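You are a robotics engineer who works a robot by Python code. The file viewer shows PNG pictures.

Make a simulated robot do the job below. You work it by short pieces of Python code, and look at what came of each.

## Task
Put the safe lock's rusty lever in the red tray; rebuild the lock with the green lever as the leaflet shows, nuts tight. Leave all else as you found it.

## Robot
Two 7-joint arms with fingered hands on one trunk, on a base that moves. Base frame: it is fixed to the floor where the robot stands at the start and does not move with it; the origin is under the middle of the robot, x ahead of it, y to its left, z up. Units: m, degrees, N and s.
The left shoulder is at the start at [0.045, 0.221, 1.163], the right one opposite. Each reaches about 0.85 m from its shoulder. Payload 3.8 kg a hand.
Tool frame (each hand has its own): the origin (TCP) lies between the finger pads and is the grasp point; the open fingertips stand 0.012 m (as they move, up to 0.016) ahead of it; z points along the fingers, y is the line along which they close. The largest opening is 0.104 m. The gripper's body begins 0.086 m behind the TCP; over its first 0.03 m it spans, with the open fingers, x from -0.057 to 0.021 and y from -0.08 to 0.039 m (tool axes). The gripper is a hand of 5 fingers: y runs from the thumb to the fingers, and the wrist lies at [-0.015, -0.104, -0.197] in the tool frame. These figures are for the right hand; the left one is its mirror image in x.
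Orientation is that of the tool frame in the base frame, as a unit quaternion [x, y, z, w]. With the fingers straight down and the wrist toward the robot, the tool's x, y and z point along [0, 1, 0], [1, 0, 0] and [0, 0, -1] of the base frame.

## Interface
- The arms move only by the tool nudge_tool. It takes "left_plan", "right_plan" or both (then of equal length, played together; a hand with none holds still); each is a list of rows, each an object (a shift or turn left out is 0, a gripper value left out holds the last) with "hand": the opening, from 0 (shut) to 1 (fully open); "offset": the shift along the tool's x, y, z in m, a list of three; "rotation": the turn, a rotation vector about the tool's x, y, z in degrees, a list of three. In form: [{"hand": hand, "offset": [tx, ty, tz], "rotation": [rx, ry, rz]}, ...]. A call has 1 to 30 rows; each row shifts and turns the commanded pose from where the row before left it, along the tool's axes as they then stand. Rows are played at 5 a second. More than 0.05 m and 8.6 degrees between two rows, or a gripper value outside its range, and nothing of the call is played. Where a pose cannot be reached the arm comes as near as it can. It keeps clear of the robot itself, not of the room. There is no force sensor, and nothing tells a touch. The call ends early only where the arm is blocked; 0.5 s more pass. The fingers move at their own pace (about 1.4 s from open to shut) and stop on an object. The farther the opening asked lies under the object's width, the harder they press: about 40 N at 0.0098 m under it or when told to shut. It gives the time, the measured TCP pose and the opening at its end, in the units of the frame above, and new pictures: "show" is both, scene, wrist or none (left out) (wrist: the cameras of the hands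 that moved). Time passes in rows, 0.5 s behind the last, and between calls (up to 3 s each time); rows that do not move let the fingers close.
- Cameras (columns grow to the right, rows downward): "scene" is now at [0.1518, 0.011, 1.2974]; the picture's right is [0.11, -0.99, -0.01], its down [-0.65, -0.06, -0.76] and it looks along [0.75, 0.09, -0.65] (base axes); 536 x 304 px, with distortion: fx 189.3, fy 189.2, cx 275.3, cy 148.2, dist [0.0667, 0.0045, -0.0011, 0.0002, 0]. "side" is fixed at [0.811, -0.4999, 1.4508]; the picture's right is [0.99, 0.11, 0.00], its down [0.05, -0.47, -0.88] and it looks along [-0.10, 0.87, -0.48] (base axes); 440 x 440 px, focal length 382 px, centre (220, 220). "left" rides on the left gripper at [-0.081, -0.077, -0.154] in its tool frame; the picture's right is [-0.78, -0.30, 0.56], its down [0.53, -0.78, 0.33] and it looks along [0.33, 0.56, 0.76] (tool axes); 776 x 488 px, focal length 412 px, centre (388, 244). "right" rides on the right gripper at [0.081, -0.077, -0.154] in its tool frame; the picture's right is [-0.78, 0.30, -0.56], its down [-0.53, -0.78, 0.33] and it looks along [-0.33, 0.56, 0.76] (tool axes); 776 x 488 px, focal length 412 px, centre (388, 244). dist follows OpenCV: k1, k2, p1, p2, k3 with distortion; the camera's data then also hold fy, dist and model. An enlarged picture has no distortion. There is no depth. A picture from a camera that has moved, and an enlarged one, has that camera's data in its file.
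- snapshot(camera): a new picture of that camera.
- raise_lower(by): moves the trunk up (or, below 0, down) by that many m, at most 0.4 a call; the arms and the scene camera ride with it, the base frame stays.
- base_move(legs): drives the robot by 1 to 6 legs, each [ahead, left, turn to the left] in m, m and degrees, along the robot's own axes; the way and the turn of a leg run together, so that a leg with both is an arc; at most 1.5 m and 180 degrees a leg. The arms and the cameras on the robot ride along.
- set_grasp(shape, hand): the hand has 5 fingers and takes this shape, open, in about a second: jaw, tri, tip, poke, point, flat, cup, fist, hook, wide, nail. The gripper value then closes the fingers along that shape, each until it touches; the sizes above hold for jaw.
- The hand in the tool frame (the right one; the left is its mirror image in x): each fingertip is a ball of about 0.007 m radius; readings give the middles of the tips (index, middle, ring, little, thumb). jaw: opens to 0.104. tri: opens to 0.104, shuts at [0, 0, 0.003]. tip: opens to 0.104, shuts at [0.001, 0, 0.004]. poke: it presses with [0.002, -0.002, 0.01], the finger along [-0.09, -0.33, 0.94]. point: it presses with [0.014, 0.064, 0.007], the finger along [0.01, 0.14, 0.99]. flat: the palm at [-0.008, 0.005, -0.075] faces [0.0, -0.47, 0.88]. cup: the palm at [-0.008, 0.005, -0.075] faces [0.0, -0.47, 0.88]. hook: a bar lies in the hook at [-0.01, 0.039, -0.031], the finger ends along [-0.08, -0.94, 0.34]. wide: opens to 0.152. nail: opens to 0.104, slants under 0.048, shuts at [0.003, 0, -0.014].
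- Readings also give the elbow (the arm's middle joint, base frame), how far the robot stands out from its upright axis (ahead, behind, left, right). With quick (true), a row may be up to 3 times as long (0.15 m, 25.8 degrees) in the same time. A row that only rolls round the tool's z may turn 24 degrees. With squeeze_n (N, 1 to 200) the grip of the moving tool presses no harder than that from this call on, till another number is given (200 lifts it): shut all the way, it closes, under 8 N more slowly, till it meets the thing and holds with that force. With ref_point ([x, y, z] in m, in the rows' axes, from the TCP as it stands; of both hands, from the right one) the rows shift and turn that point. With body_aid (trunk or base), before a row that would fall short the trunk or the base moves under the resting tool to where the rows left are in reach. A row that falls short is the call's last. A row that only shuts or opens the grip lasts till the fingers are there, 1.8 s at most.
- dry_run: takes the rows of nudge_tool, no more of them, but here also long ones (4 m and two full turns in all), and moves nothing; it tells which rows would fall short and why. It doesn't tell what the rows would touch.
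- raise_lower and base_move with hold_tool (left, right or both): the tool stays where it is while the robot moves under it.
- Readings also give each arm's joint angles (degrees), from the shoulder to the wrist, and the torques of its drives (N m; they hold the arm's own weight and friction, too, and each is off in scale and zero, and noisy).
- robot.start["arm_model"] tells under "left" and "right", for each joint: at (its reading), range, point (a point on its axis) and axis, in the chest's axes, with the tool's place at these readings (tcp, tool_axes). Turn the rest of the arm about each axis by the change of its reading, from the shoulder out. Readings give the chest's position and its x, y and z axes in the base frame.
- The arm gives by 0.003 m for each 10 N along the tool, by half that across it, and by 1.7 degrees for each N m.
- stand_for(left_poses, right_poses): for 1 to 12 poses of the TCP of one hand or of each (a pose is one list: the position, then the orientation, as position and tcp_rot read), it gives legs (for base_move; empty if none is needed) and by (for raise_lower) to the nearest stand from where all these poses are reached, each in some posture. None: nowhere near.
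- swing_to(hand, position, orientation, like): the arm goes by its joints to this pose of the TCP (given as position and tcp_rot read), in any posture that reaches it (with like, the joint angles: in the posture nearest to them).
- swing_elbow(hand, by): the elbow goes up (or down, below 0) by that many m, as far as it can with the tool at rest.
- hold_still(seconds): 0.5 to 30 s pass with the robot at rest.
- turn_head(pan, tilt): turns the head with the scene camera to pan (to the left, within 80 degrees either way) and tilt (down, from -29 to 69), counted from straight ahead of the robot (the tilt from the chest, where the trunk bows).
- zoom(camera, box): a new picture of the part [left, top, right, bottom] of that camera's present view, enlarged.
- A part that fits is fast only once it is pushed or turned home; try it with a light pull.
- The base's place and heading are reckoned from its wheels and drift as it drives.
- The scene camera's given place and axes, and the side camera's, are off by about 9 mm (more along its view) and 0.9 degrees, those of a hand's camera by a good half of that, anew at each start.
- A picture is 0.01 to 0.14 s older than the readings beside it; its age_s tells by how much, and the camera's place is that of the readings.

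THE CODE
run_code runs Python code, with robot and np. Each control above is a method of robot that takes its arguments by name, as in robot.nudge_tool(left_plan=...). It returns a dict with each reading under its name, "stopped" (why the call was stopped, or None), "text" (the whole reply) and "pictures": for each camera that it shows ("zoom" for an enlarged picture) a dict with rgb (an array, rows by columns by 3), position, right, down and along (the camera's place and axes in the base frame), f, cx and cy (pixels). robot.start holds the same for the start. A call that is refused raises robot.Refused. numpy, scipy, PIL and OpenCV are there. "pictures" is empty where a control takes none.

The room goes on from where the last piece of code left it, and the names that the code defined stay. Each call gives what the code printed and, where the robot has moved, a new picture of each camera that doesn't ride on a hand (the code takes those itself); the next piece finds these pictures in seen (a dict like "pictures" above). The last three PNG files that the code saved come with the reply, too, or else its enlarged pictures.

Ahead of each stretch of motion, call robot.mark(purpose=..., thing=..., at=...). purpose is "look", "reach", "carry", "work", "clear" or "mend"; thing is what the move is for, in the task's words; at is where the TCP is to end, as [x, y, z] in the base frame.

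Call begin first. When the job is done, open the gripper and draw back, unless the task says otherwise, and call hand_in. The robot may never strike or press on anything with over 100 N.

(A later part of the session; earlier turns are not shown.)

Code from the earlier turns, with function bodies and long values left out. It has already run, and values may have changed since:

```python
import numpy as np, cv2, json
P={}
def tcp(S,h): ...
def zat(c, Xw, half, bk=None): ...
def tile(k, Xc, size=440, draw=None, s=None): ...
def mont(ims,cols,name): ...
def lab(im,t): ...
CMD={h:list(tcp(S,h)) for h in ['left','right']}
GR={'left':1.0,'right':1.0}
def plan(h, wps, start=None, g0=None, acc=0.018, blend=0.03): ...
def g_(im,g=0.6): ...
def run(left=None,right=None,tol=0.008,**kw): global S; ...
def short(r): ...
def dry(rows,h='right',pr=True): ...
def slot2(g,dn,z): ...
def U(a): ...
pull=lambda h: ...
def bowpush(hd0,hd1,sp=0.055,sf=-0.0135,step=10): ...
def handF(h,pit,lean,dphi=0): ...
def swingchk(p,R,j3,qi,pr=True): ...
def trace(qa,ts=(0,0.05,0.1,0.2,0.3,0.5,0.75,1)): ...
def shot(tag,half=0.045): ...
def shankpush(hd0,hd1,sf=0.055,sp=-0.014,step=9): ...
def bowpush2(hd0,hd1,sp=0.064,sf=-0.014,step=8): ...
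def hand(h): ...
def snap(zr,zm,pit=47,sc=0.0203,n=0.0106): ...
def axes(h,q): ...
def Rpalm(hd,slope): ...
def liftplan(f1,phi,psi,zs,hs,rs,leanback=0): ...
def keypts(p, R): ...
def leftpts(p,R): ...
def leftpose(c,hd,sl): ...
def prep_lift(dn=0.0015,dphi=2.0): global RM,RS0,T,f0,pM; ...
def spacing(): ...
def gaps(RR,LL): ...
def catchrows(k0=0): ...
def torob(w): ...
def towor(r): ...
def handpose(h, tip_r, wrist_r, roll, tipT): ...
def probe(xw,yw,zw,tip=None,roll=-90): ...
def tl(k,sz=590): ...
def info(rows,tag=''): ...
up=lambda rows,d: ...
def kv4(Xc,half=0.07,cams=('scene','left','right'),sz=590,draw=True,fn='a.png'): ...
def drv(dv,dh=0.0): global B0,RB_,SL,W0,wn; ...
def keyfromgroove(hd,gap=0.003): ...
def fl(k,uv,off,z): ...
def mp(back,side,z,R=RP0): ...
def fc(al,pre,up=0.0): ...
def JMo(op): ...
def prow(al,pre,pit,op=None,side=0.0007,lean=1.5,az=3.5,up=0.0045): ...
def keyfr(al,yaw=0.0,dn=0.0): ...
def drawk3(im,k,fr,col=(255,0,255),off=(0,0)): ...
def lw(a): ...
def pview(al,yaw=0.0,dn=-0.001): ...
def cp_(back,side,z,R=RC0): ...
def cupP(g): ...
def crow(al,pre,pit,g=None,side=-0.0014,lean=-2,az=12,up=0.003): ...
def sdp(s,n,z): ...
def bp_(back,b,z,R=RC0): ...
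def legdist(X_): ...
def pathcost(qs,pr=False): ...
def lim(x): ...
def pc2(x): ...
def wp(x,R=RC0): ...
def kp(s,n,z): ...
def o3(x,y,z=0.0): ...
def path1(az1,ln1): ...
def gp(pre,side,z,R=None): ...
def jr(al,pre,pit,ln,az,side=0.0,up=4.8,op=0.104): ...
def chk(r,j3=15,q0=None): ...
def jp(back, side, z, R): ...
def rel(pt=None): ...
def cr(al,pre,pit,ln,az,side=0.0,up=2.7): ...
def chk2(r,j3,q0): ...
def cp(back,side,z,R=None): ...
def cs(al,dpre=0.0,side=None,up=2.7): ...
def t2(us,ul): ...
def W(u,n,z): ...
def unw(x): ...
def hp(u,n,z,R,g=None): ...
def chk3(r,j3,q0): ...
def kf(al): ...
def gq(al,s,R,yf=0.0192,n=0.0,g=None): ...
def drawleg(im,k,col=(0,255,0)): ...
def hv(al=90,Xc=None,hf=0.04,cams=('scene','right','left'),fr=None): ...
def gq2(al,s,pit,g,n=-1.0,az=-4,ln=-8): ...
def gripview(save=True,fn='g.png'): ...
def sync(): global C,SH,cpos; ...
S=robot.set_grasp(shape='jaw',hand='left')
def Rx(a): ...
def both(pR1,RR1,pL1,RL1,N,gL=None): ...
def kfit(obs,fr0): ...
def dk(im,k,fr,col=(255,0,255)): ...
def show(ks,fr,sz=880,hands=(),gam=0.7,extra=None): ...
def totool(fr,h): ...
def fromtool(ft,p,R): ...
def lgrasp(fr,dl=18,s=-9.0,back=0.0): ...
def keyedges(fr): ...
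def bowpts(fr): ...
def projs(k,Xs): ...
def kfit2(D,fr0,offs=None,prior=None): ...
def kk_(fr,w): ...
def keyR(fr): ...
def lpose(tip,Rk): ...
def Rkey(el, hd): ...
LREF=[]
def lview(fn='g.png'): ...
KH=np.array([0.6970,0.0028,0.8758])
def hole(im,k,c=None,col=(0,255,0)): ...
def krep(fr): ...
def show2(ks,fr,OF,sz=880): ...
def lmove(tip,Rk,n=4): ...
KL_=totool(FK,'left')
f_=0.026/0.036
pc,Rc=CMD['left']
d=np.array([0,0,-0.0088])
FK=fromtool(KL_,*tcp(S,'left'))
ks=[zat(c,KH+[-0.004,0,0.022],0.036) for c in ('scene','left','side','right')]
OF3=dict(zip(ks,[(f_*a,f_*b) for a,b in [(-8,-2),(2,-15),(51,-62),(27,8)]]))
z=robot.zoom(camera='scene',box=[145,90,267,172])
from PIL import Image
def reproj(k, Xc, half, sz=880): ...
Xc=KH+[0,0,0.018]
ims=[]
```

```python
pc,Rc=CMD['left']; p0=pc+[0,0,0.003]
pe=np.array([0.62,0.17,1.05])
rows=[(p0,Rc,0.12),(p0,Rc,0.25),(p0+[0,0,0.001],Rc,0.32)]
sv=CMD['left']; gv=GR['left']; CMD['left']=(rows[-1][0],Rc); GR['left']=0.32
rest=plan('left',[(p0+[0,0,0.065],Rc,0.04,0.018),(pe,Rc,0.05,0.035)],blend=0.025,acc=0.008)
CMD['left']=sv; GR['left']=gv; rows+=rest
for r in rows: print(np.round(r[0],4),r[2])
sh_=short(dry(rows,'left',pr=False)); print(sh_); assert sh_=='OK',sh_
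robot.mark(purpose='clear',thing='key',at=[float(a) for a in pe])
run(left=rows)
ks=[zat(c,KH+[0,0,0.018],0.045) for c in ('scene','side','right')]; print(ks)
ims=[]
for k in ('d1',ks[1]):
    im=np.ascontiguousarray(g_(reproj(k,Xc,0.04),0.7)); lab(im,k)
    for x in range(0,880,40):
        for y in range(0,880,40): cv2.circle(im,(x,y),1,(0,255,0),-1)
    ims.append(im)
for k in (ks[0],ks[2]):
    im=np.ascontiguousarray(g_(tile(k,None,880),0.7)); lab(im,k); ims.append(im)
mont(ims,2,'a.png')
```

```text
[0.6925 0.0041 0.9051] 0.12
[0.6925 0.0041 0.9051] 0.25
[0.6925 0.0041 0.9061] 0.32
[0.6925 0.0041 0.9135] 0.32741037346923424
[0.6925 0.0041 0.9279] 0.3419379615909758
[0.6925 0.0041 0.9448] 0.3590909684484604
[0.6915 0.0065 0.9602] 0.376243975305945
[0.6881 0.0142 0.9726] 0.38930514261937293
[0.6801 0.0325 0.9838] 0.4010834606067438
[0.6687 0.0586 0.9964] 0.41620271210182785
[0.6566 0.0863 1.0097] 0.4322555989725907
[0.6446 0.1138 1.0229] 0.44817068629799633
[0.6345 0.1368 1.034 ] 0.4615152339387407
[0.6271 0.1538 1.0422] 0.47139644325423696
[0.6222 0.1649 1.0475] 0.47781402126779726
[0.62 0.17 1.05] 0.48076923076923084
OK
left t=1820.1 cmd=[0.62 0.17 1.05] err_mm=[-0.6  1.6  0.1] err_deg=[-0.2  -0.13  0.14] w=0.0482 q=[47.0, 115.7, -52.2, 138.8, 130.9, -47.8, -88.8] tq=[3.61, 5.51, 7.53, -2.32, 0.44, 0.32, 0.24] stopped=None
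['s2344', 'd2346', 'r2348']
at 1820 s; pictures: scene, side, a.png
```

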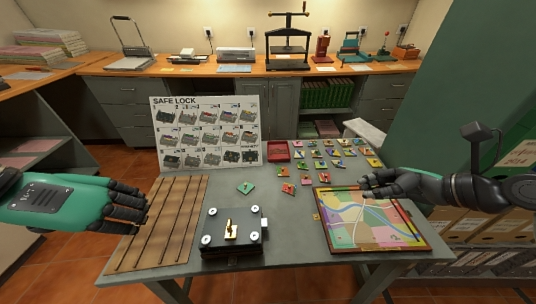

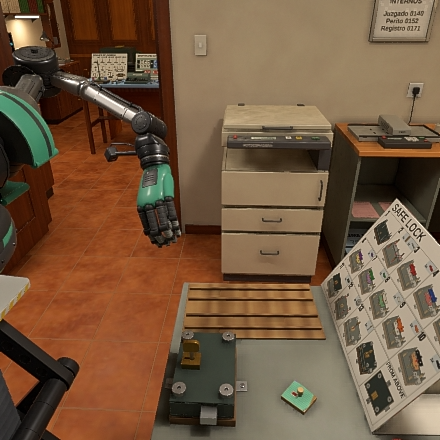

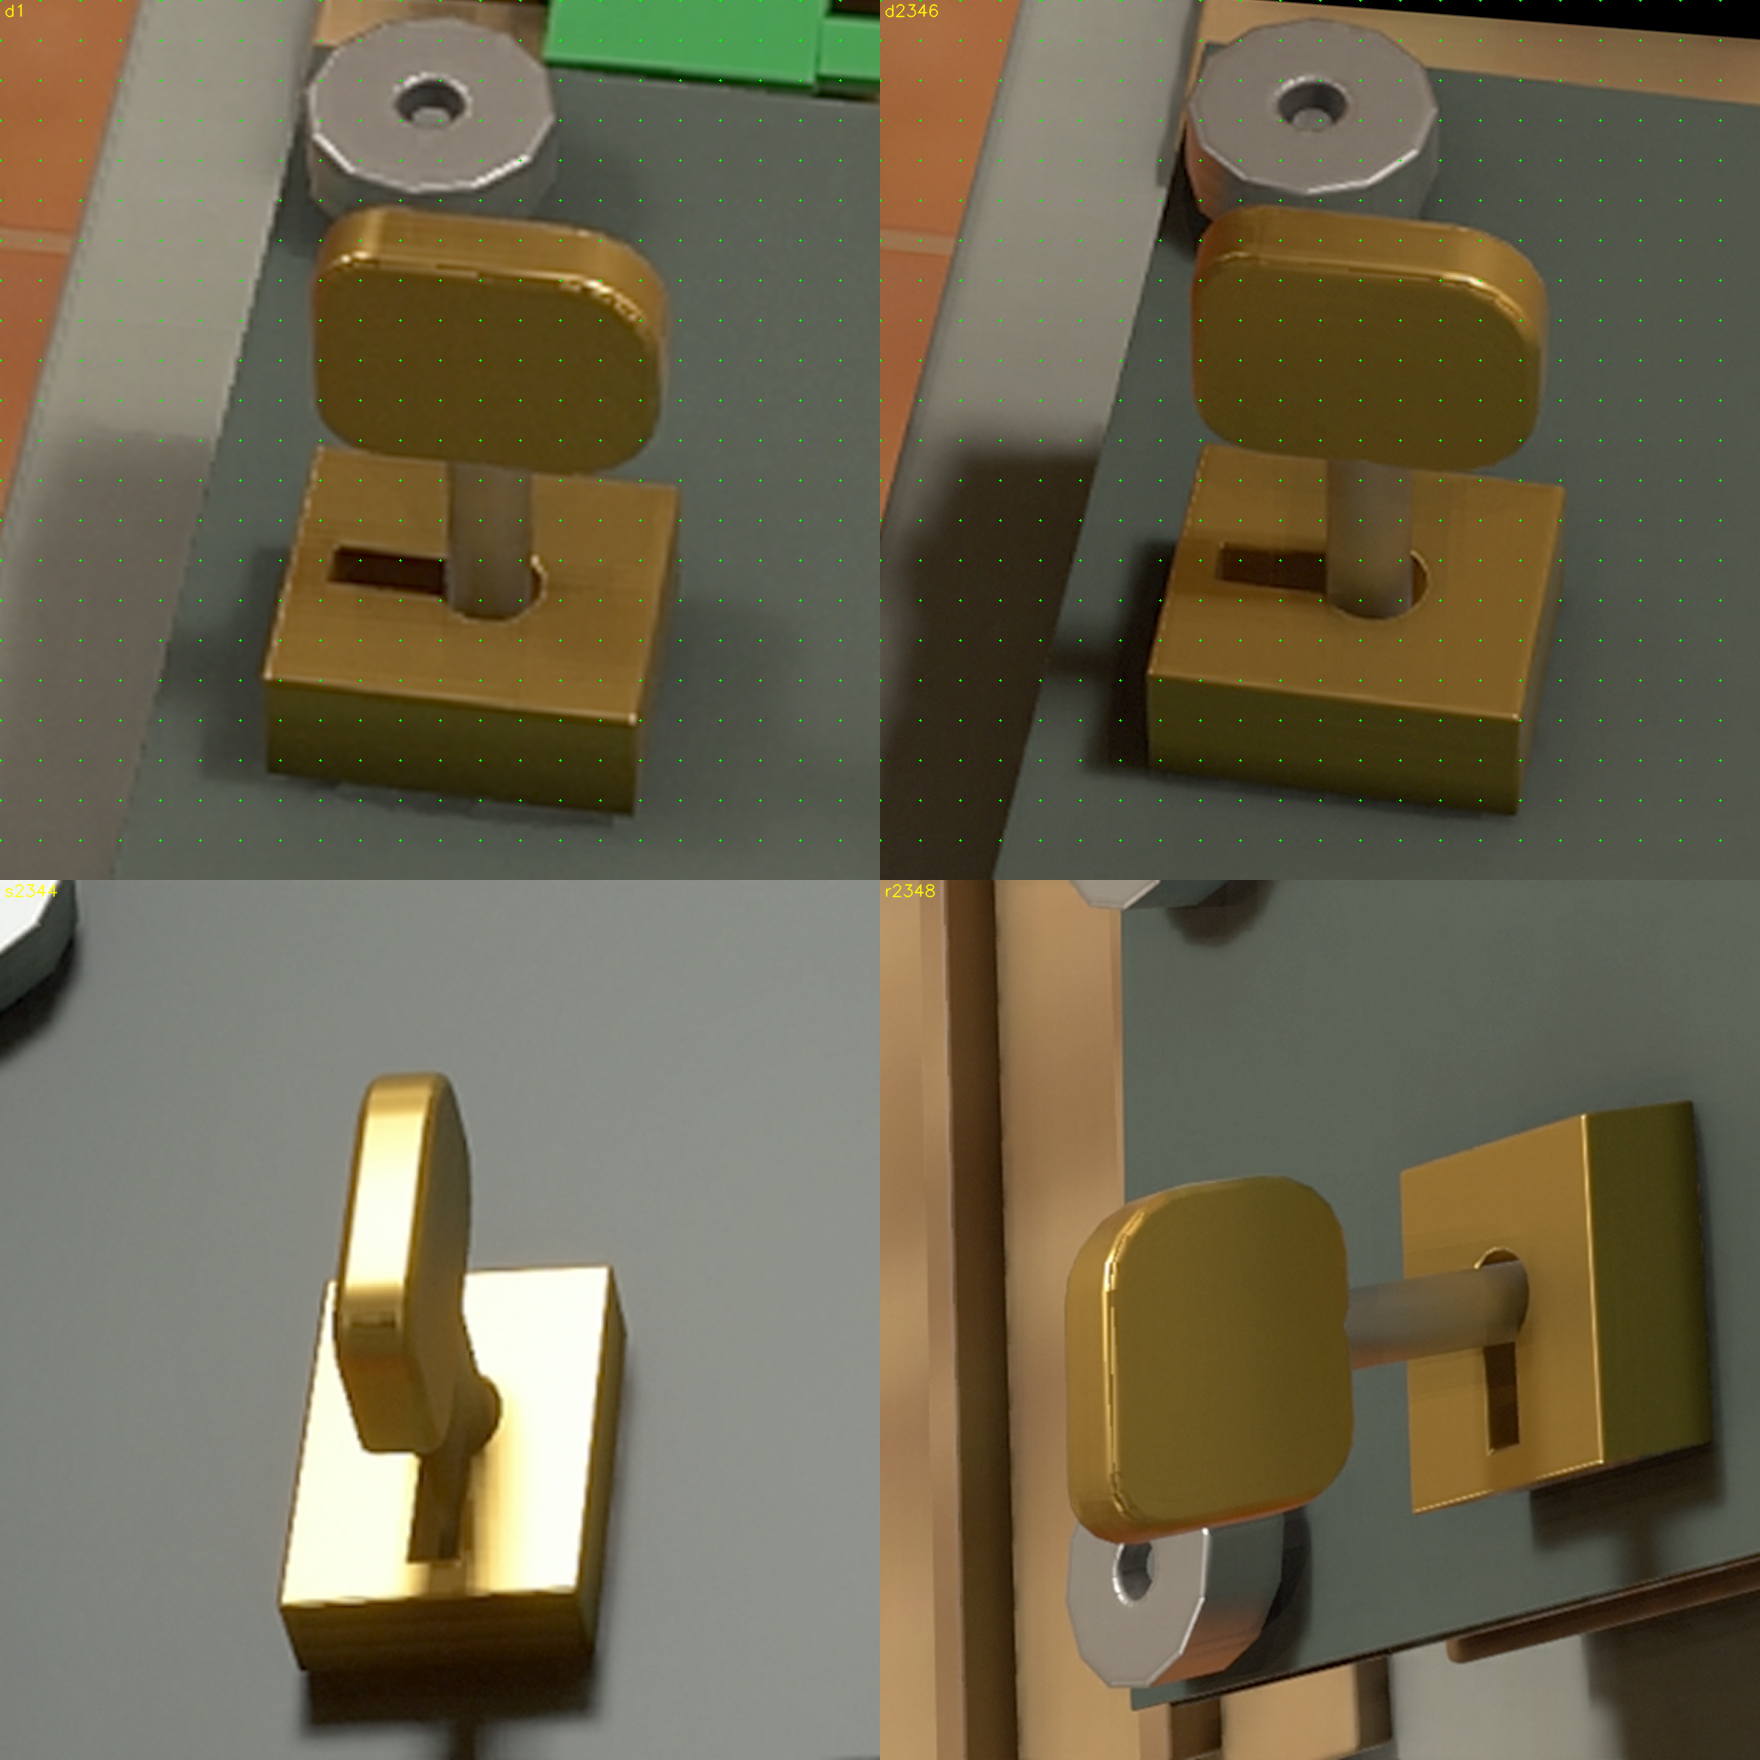

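```python
def same(kold,cam,Xw,half):
    k=zat(cam,Xw,half*1.15); out=[]
    for kk in (kold,k):
        im=np.ascontiguousarray(g_(reproj(kk,Xw,half),0.75)); lab(im,kk)
        for x in range(0,880,40):
            for y in range(0,880,40): cv2.circle(im,(x,y),1,(0,255,0),-1)
        out.append(im)
    return out
Xl=np.array([0.715,0.0,0.86])
ims=same('d1','side',Xl,0.095)
for cam,box in (('scene',[190,195,280,275]),('scene',[255,128,305,172])):
    z=robot.zoom(camera=cam,box=box)['pictures']['zoom']['rgb']; im=np.zeros((880,880,3),np.uint8); h=int(880*z.shape[0]/z.shape[1]); im[:min(h,880)]=cv2.resize(g_(z,0.75),(880,h),interpolation=cv2.INTER_CUBIC)[:880]; ims.append(im)
mont(ims,2,'a.png')
a=robot.start['pictures']; b=robot.snapshot(camera='side')['pictures']['side']['rgb']; c=robot.snapshot(camera='scene')['pictures']['scene']['rgb']
top=np.hstack([cv2.resize(x,(880,880),interpolation=cv2.INTER_CUBIC) for x in (a['side']['rgb'],b)])
Image.fromarray(top).save('b.png')
Image.fromarray(np.vstack([cv2.resize(x,(1608,912),interpolation=cv2.INTER_CUBIC) for x in (a['scene']['rgb'],c)])).save('c.png')
```

```text
at 1820 s; pictures: a.png, b.png, c.png
```

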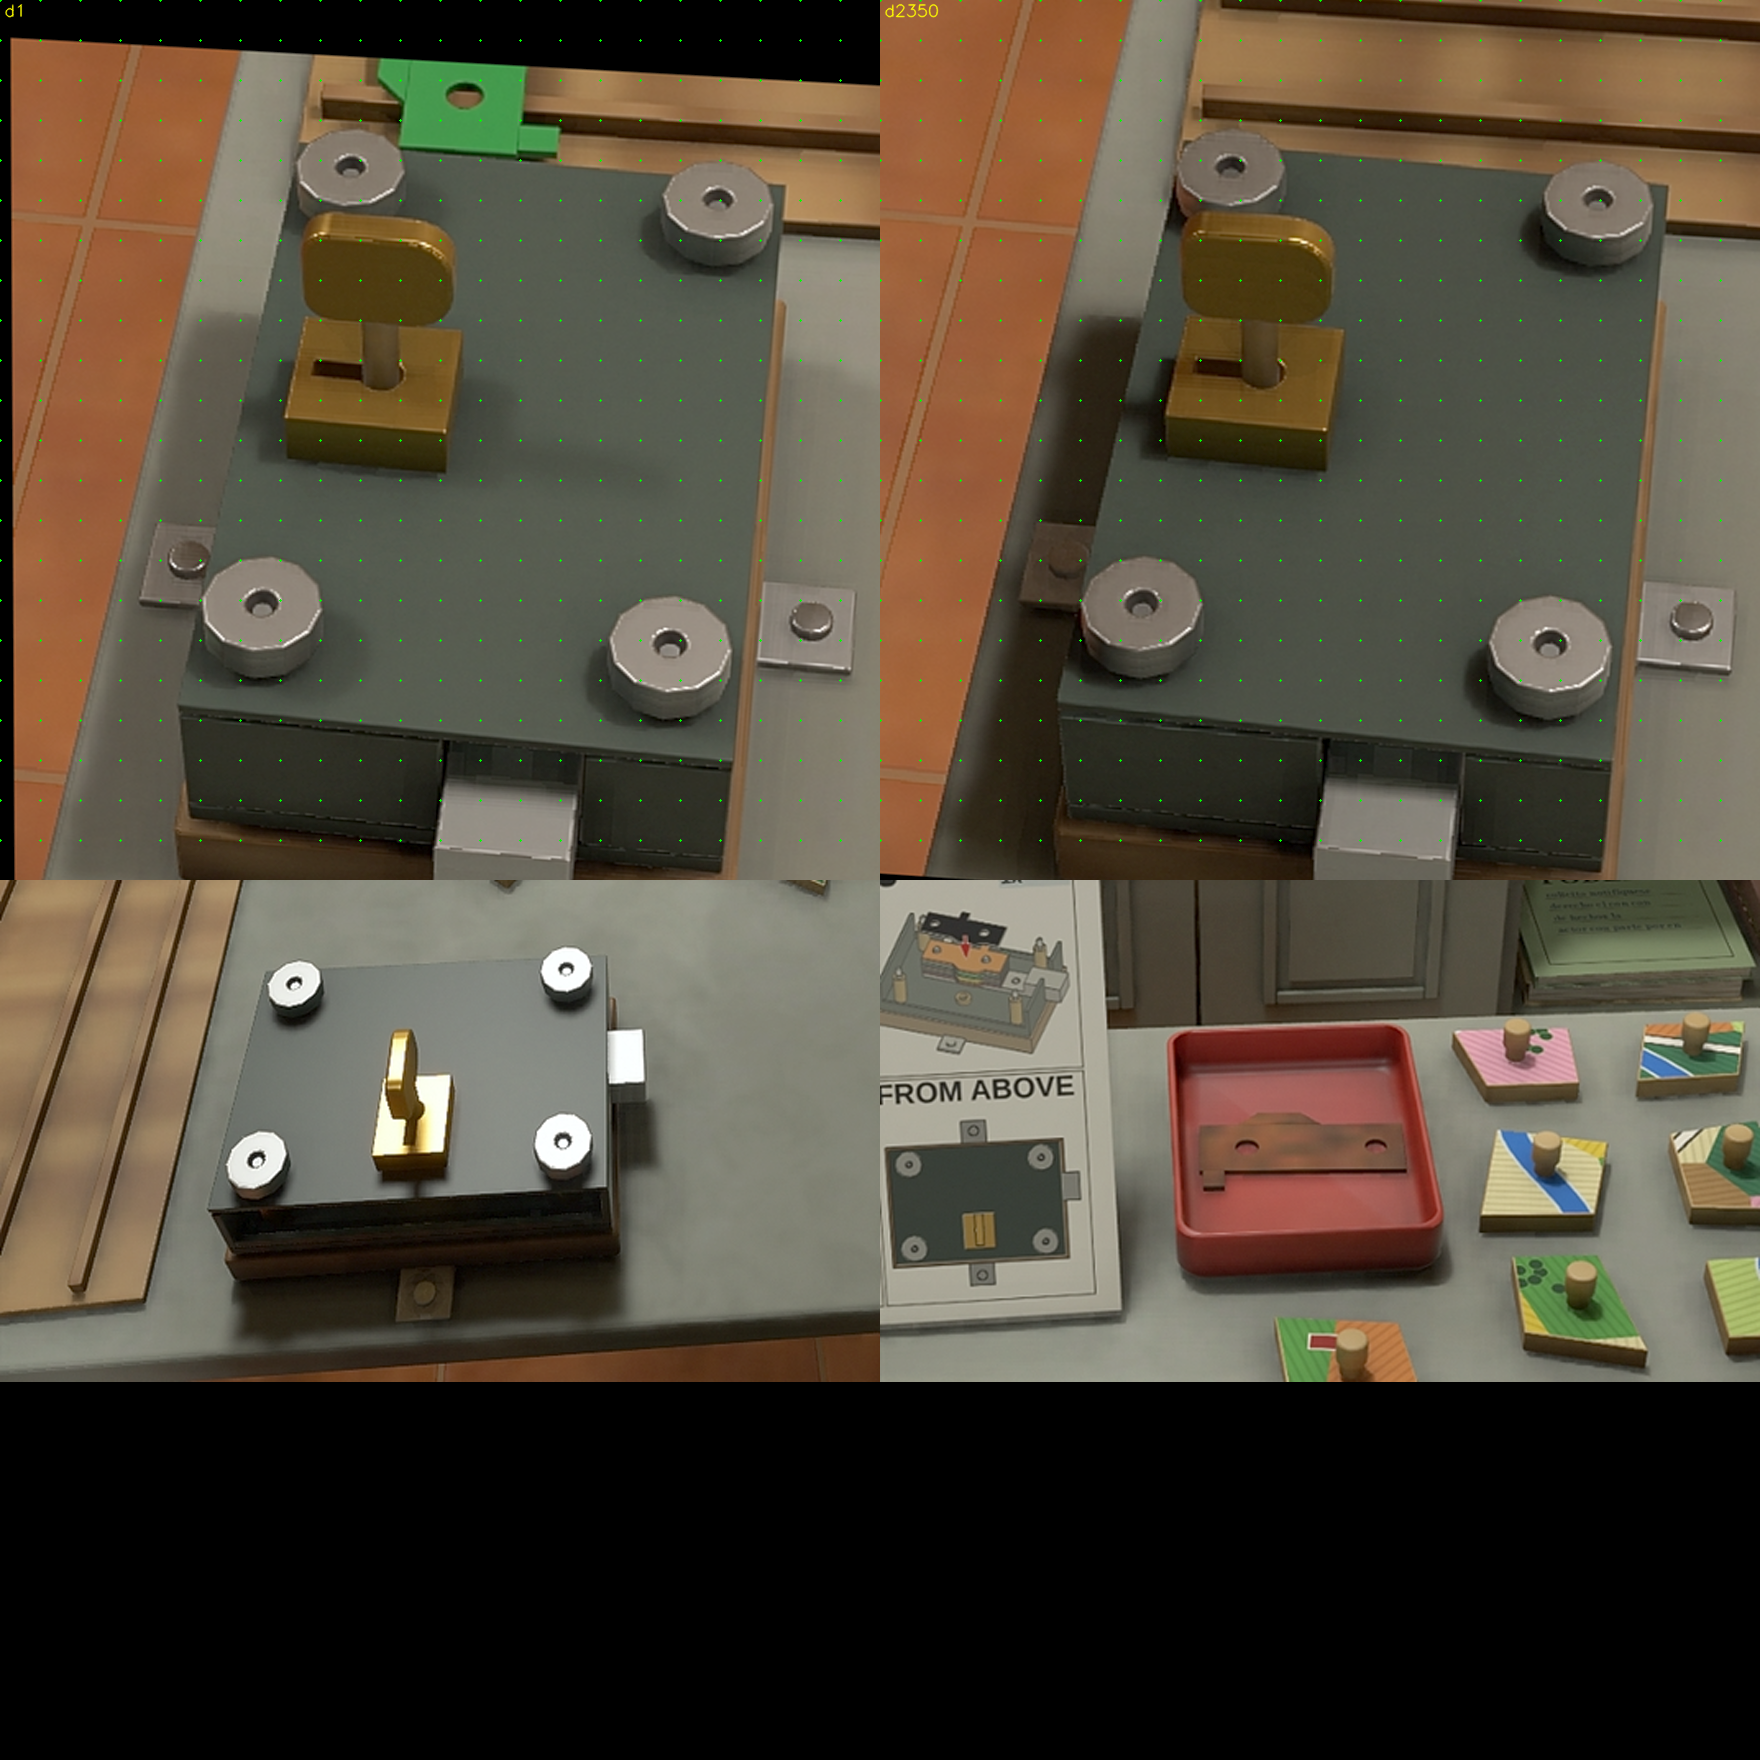

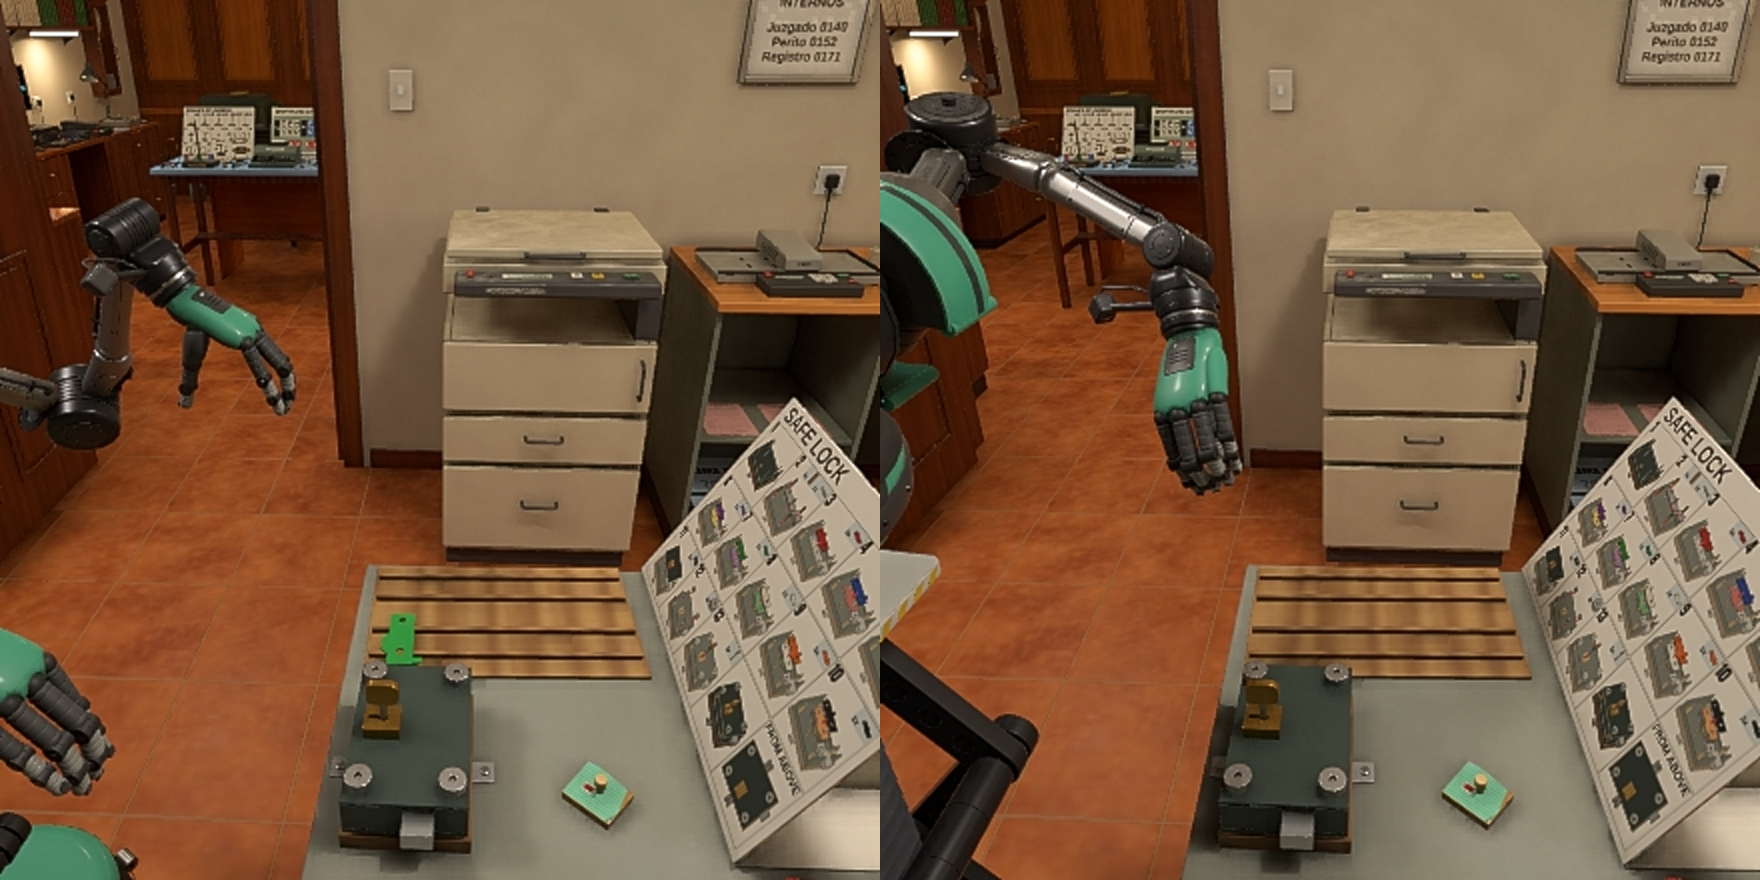

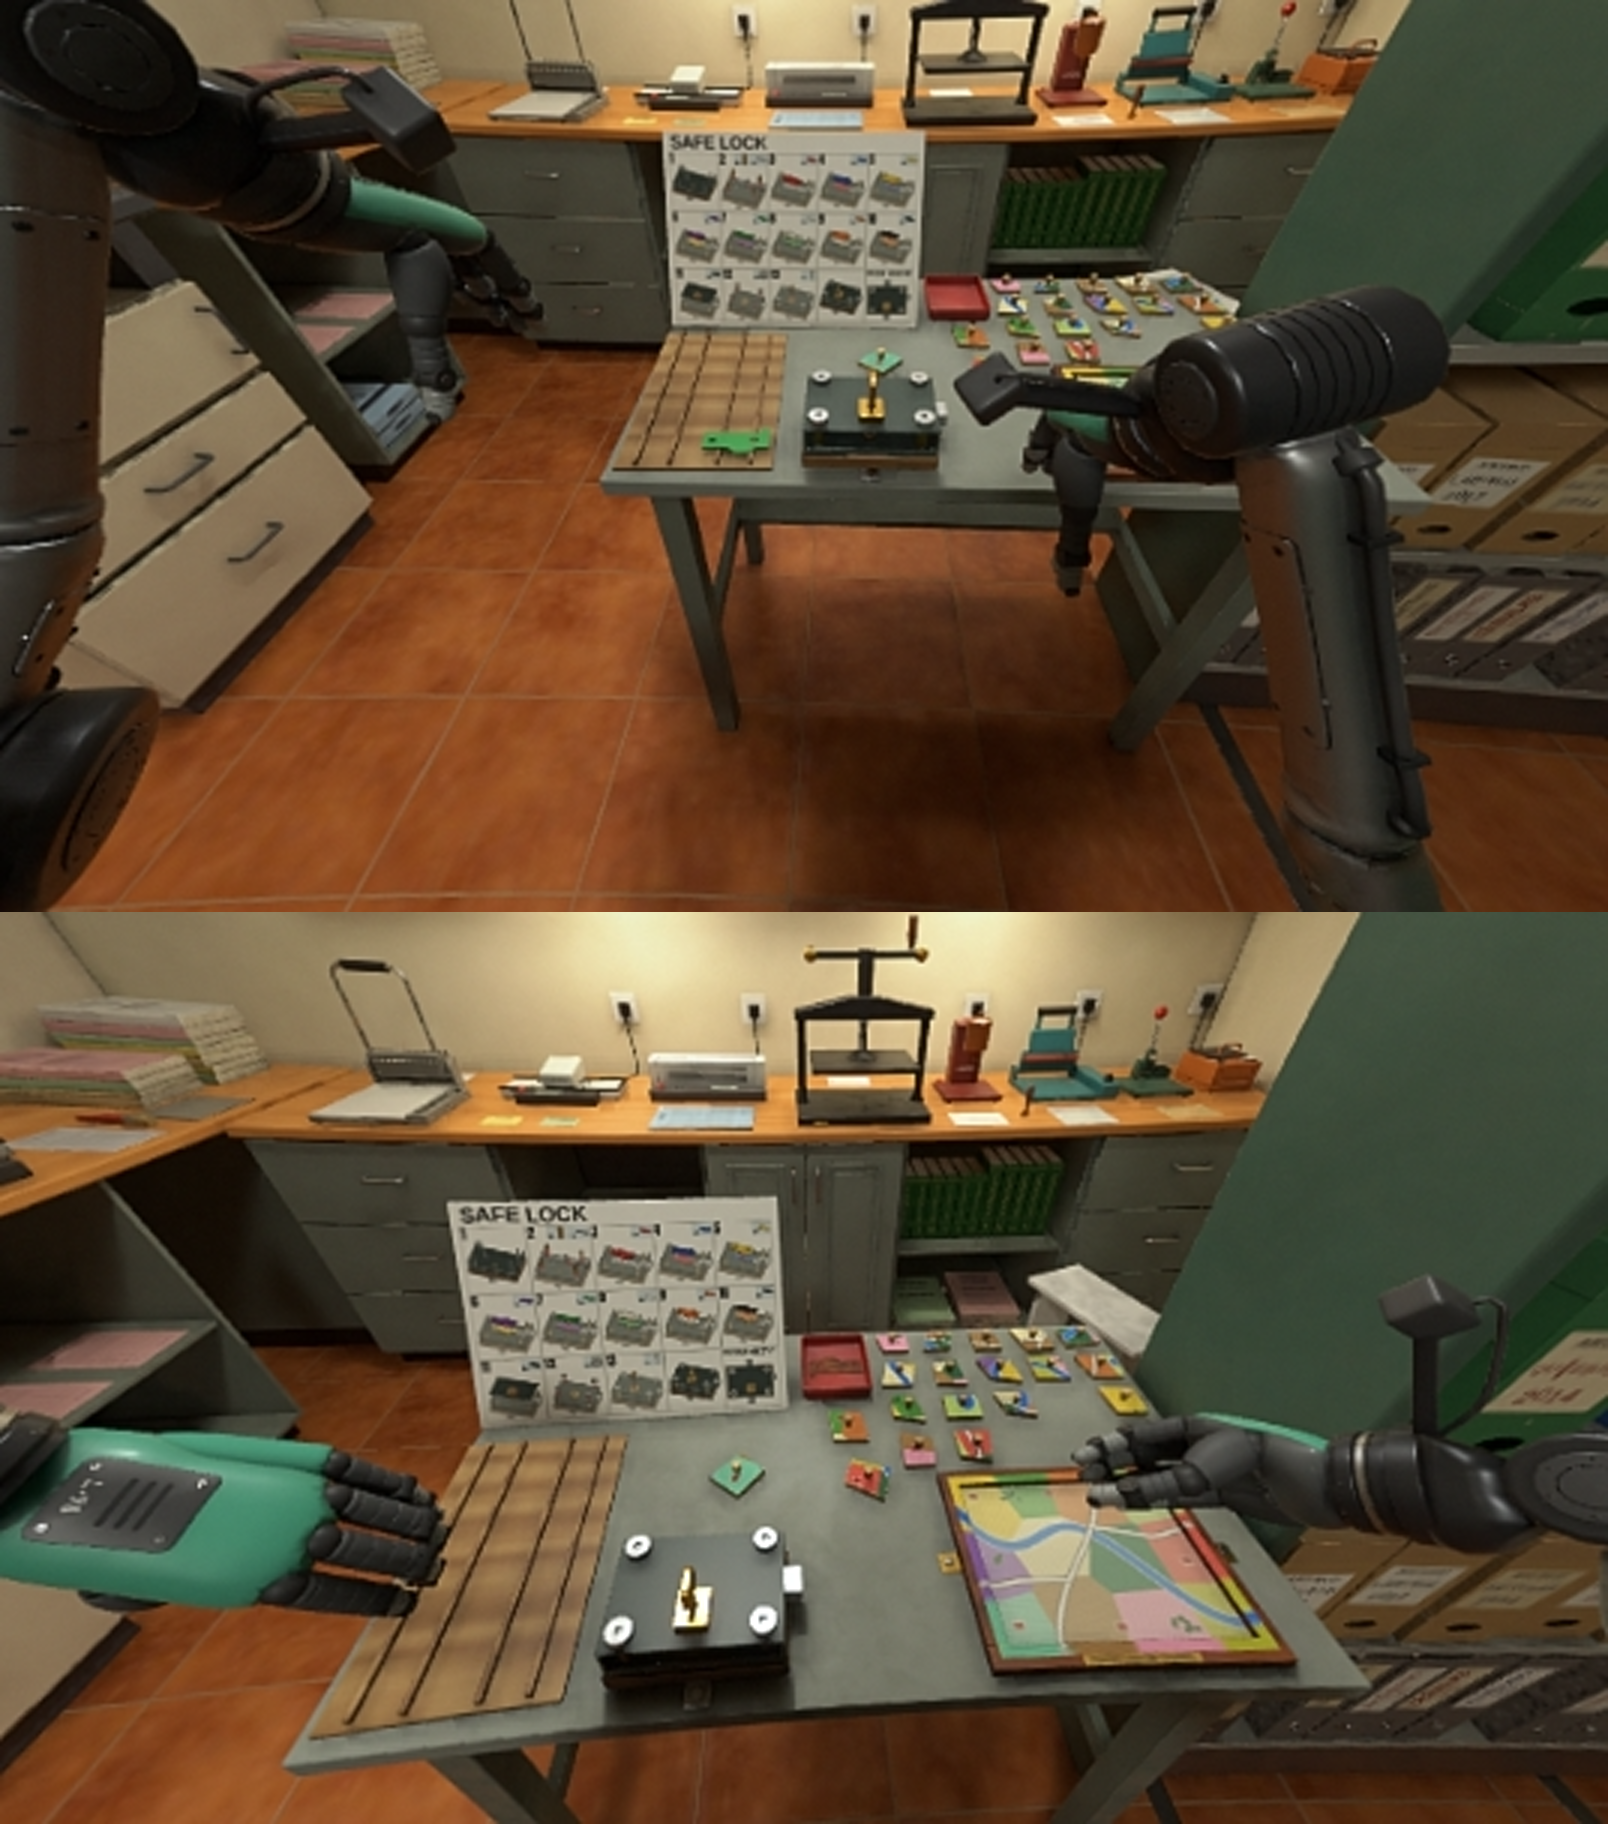

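Request:
hand_in()

```text
Handed in.
```

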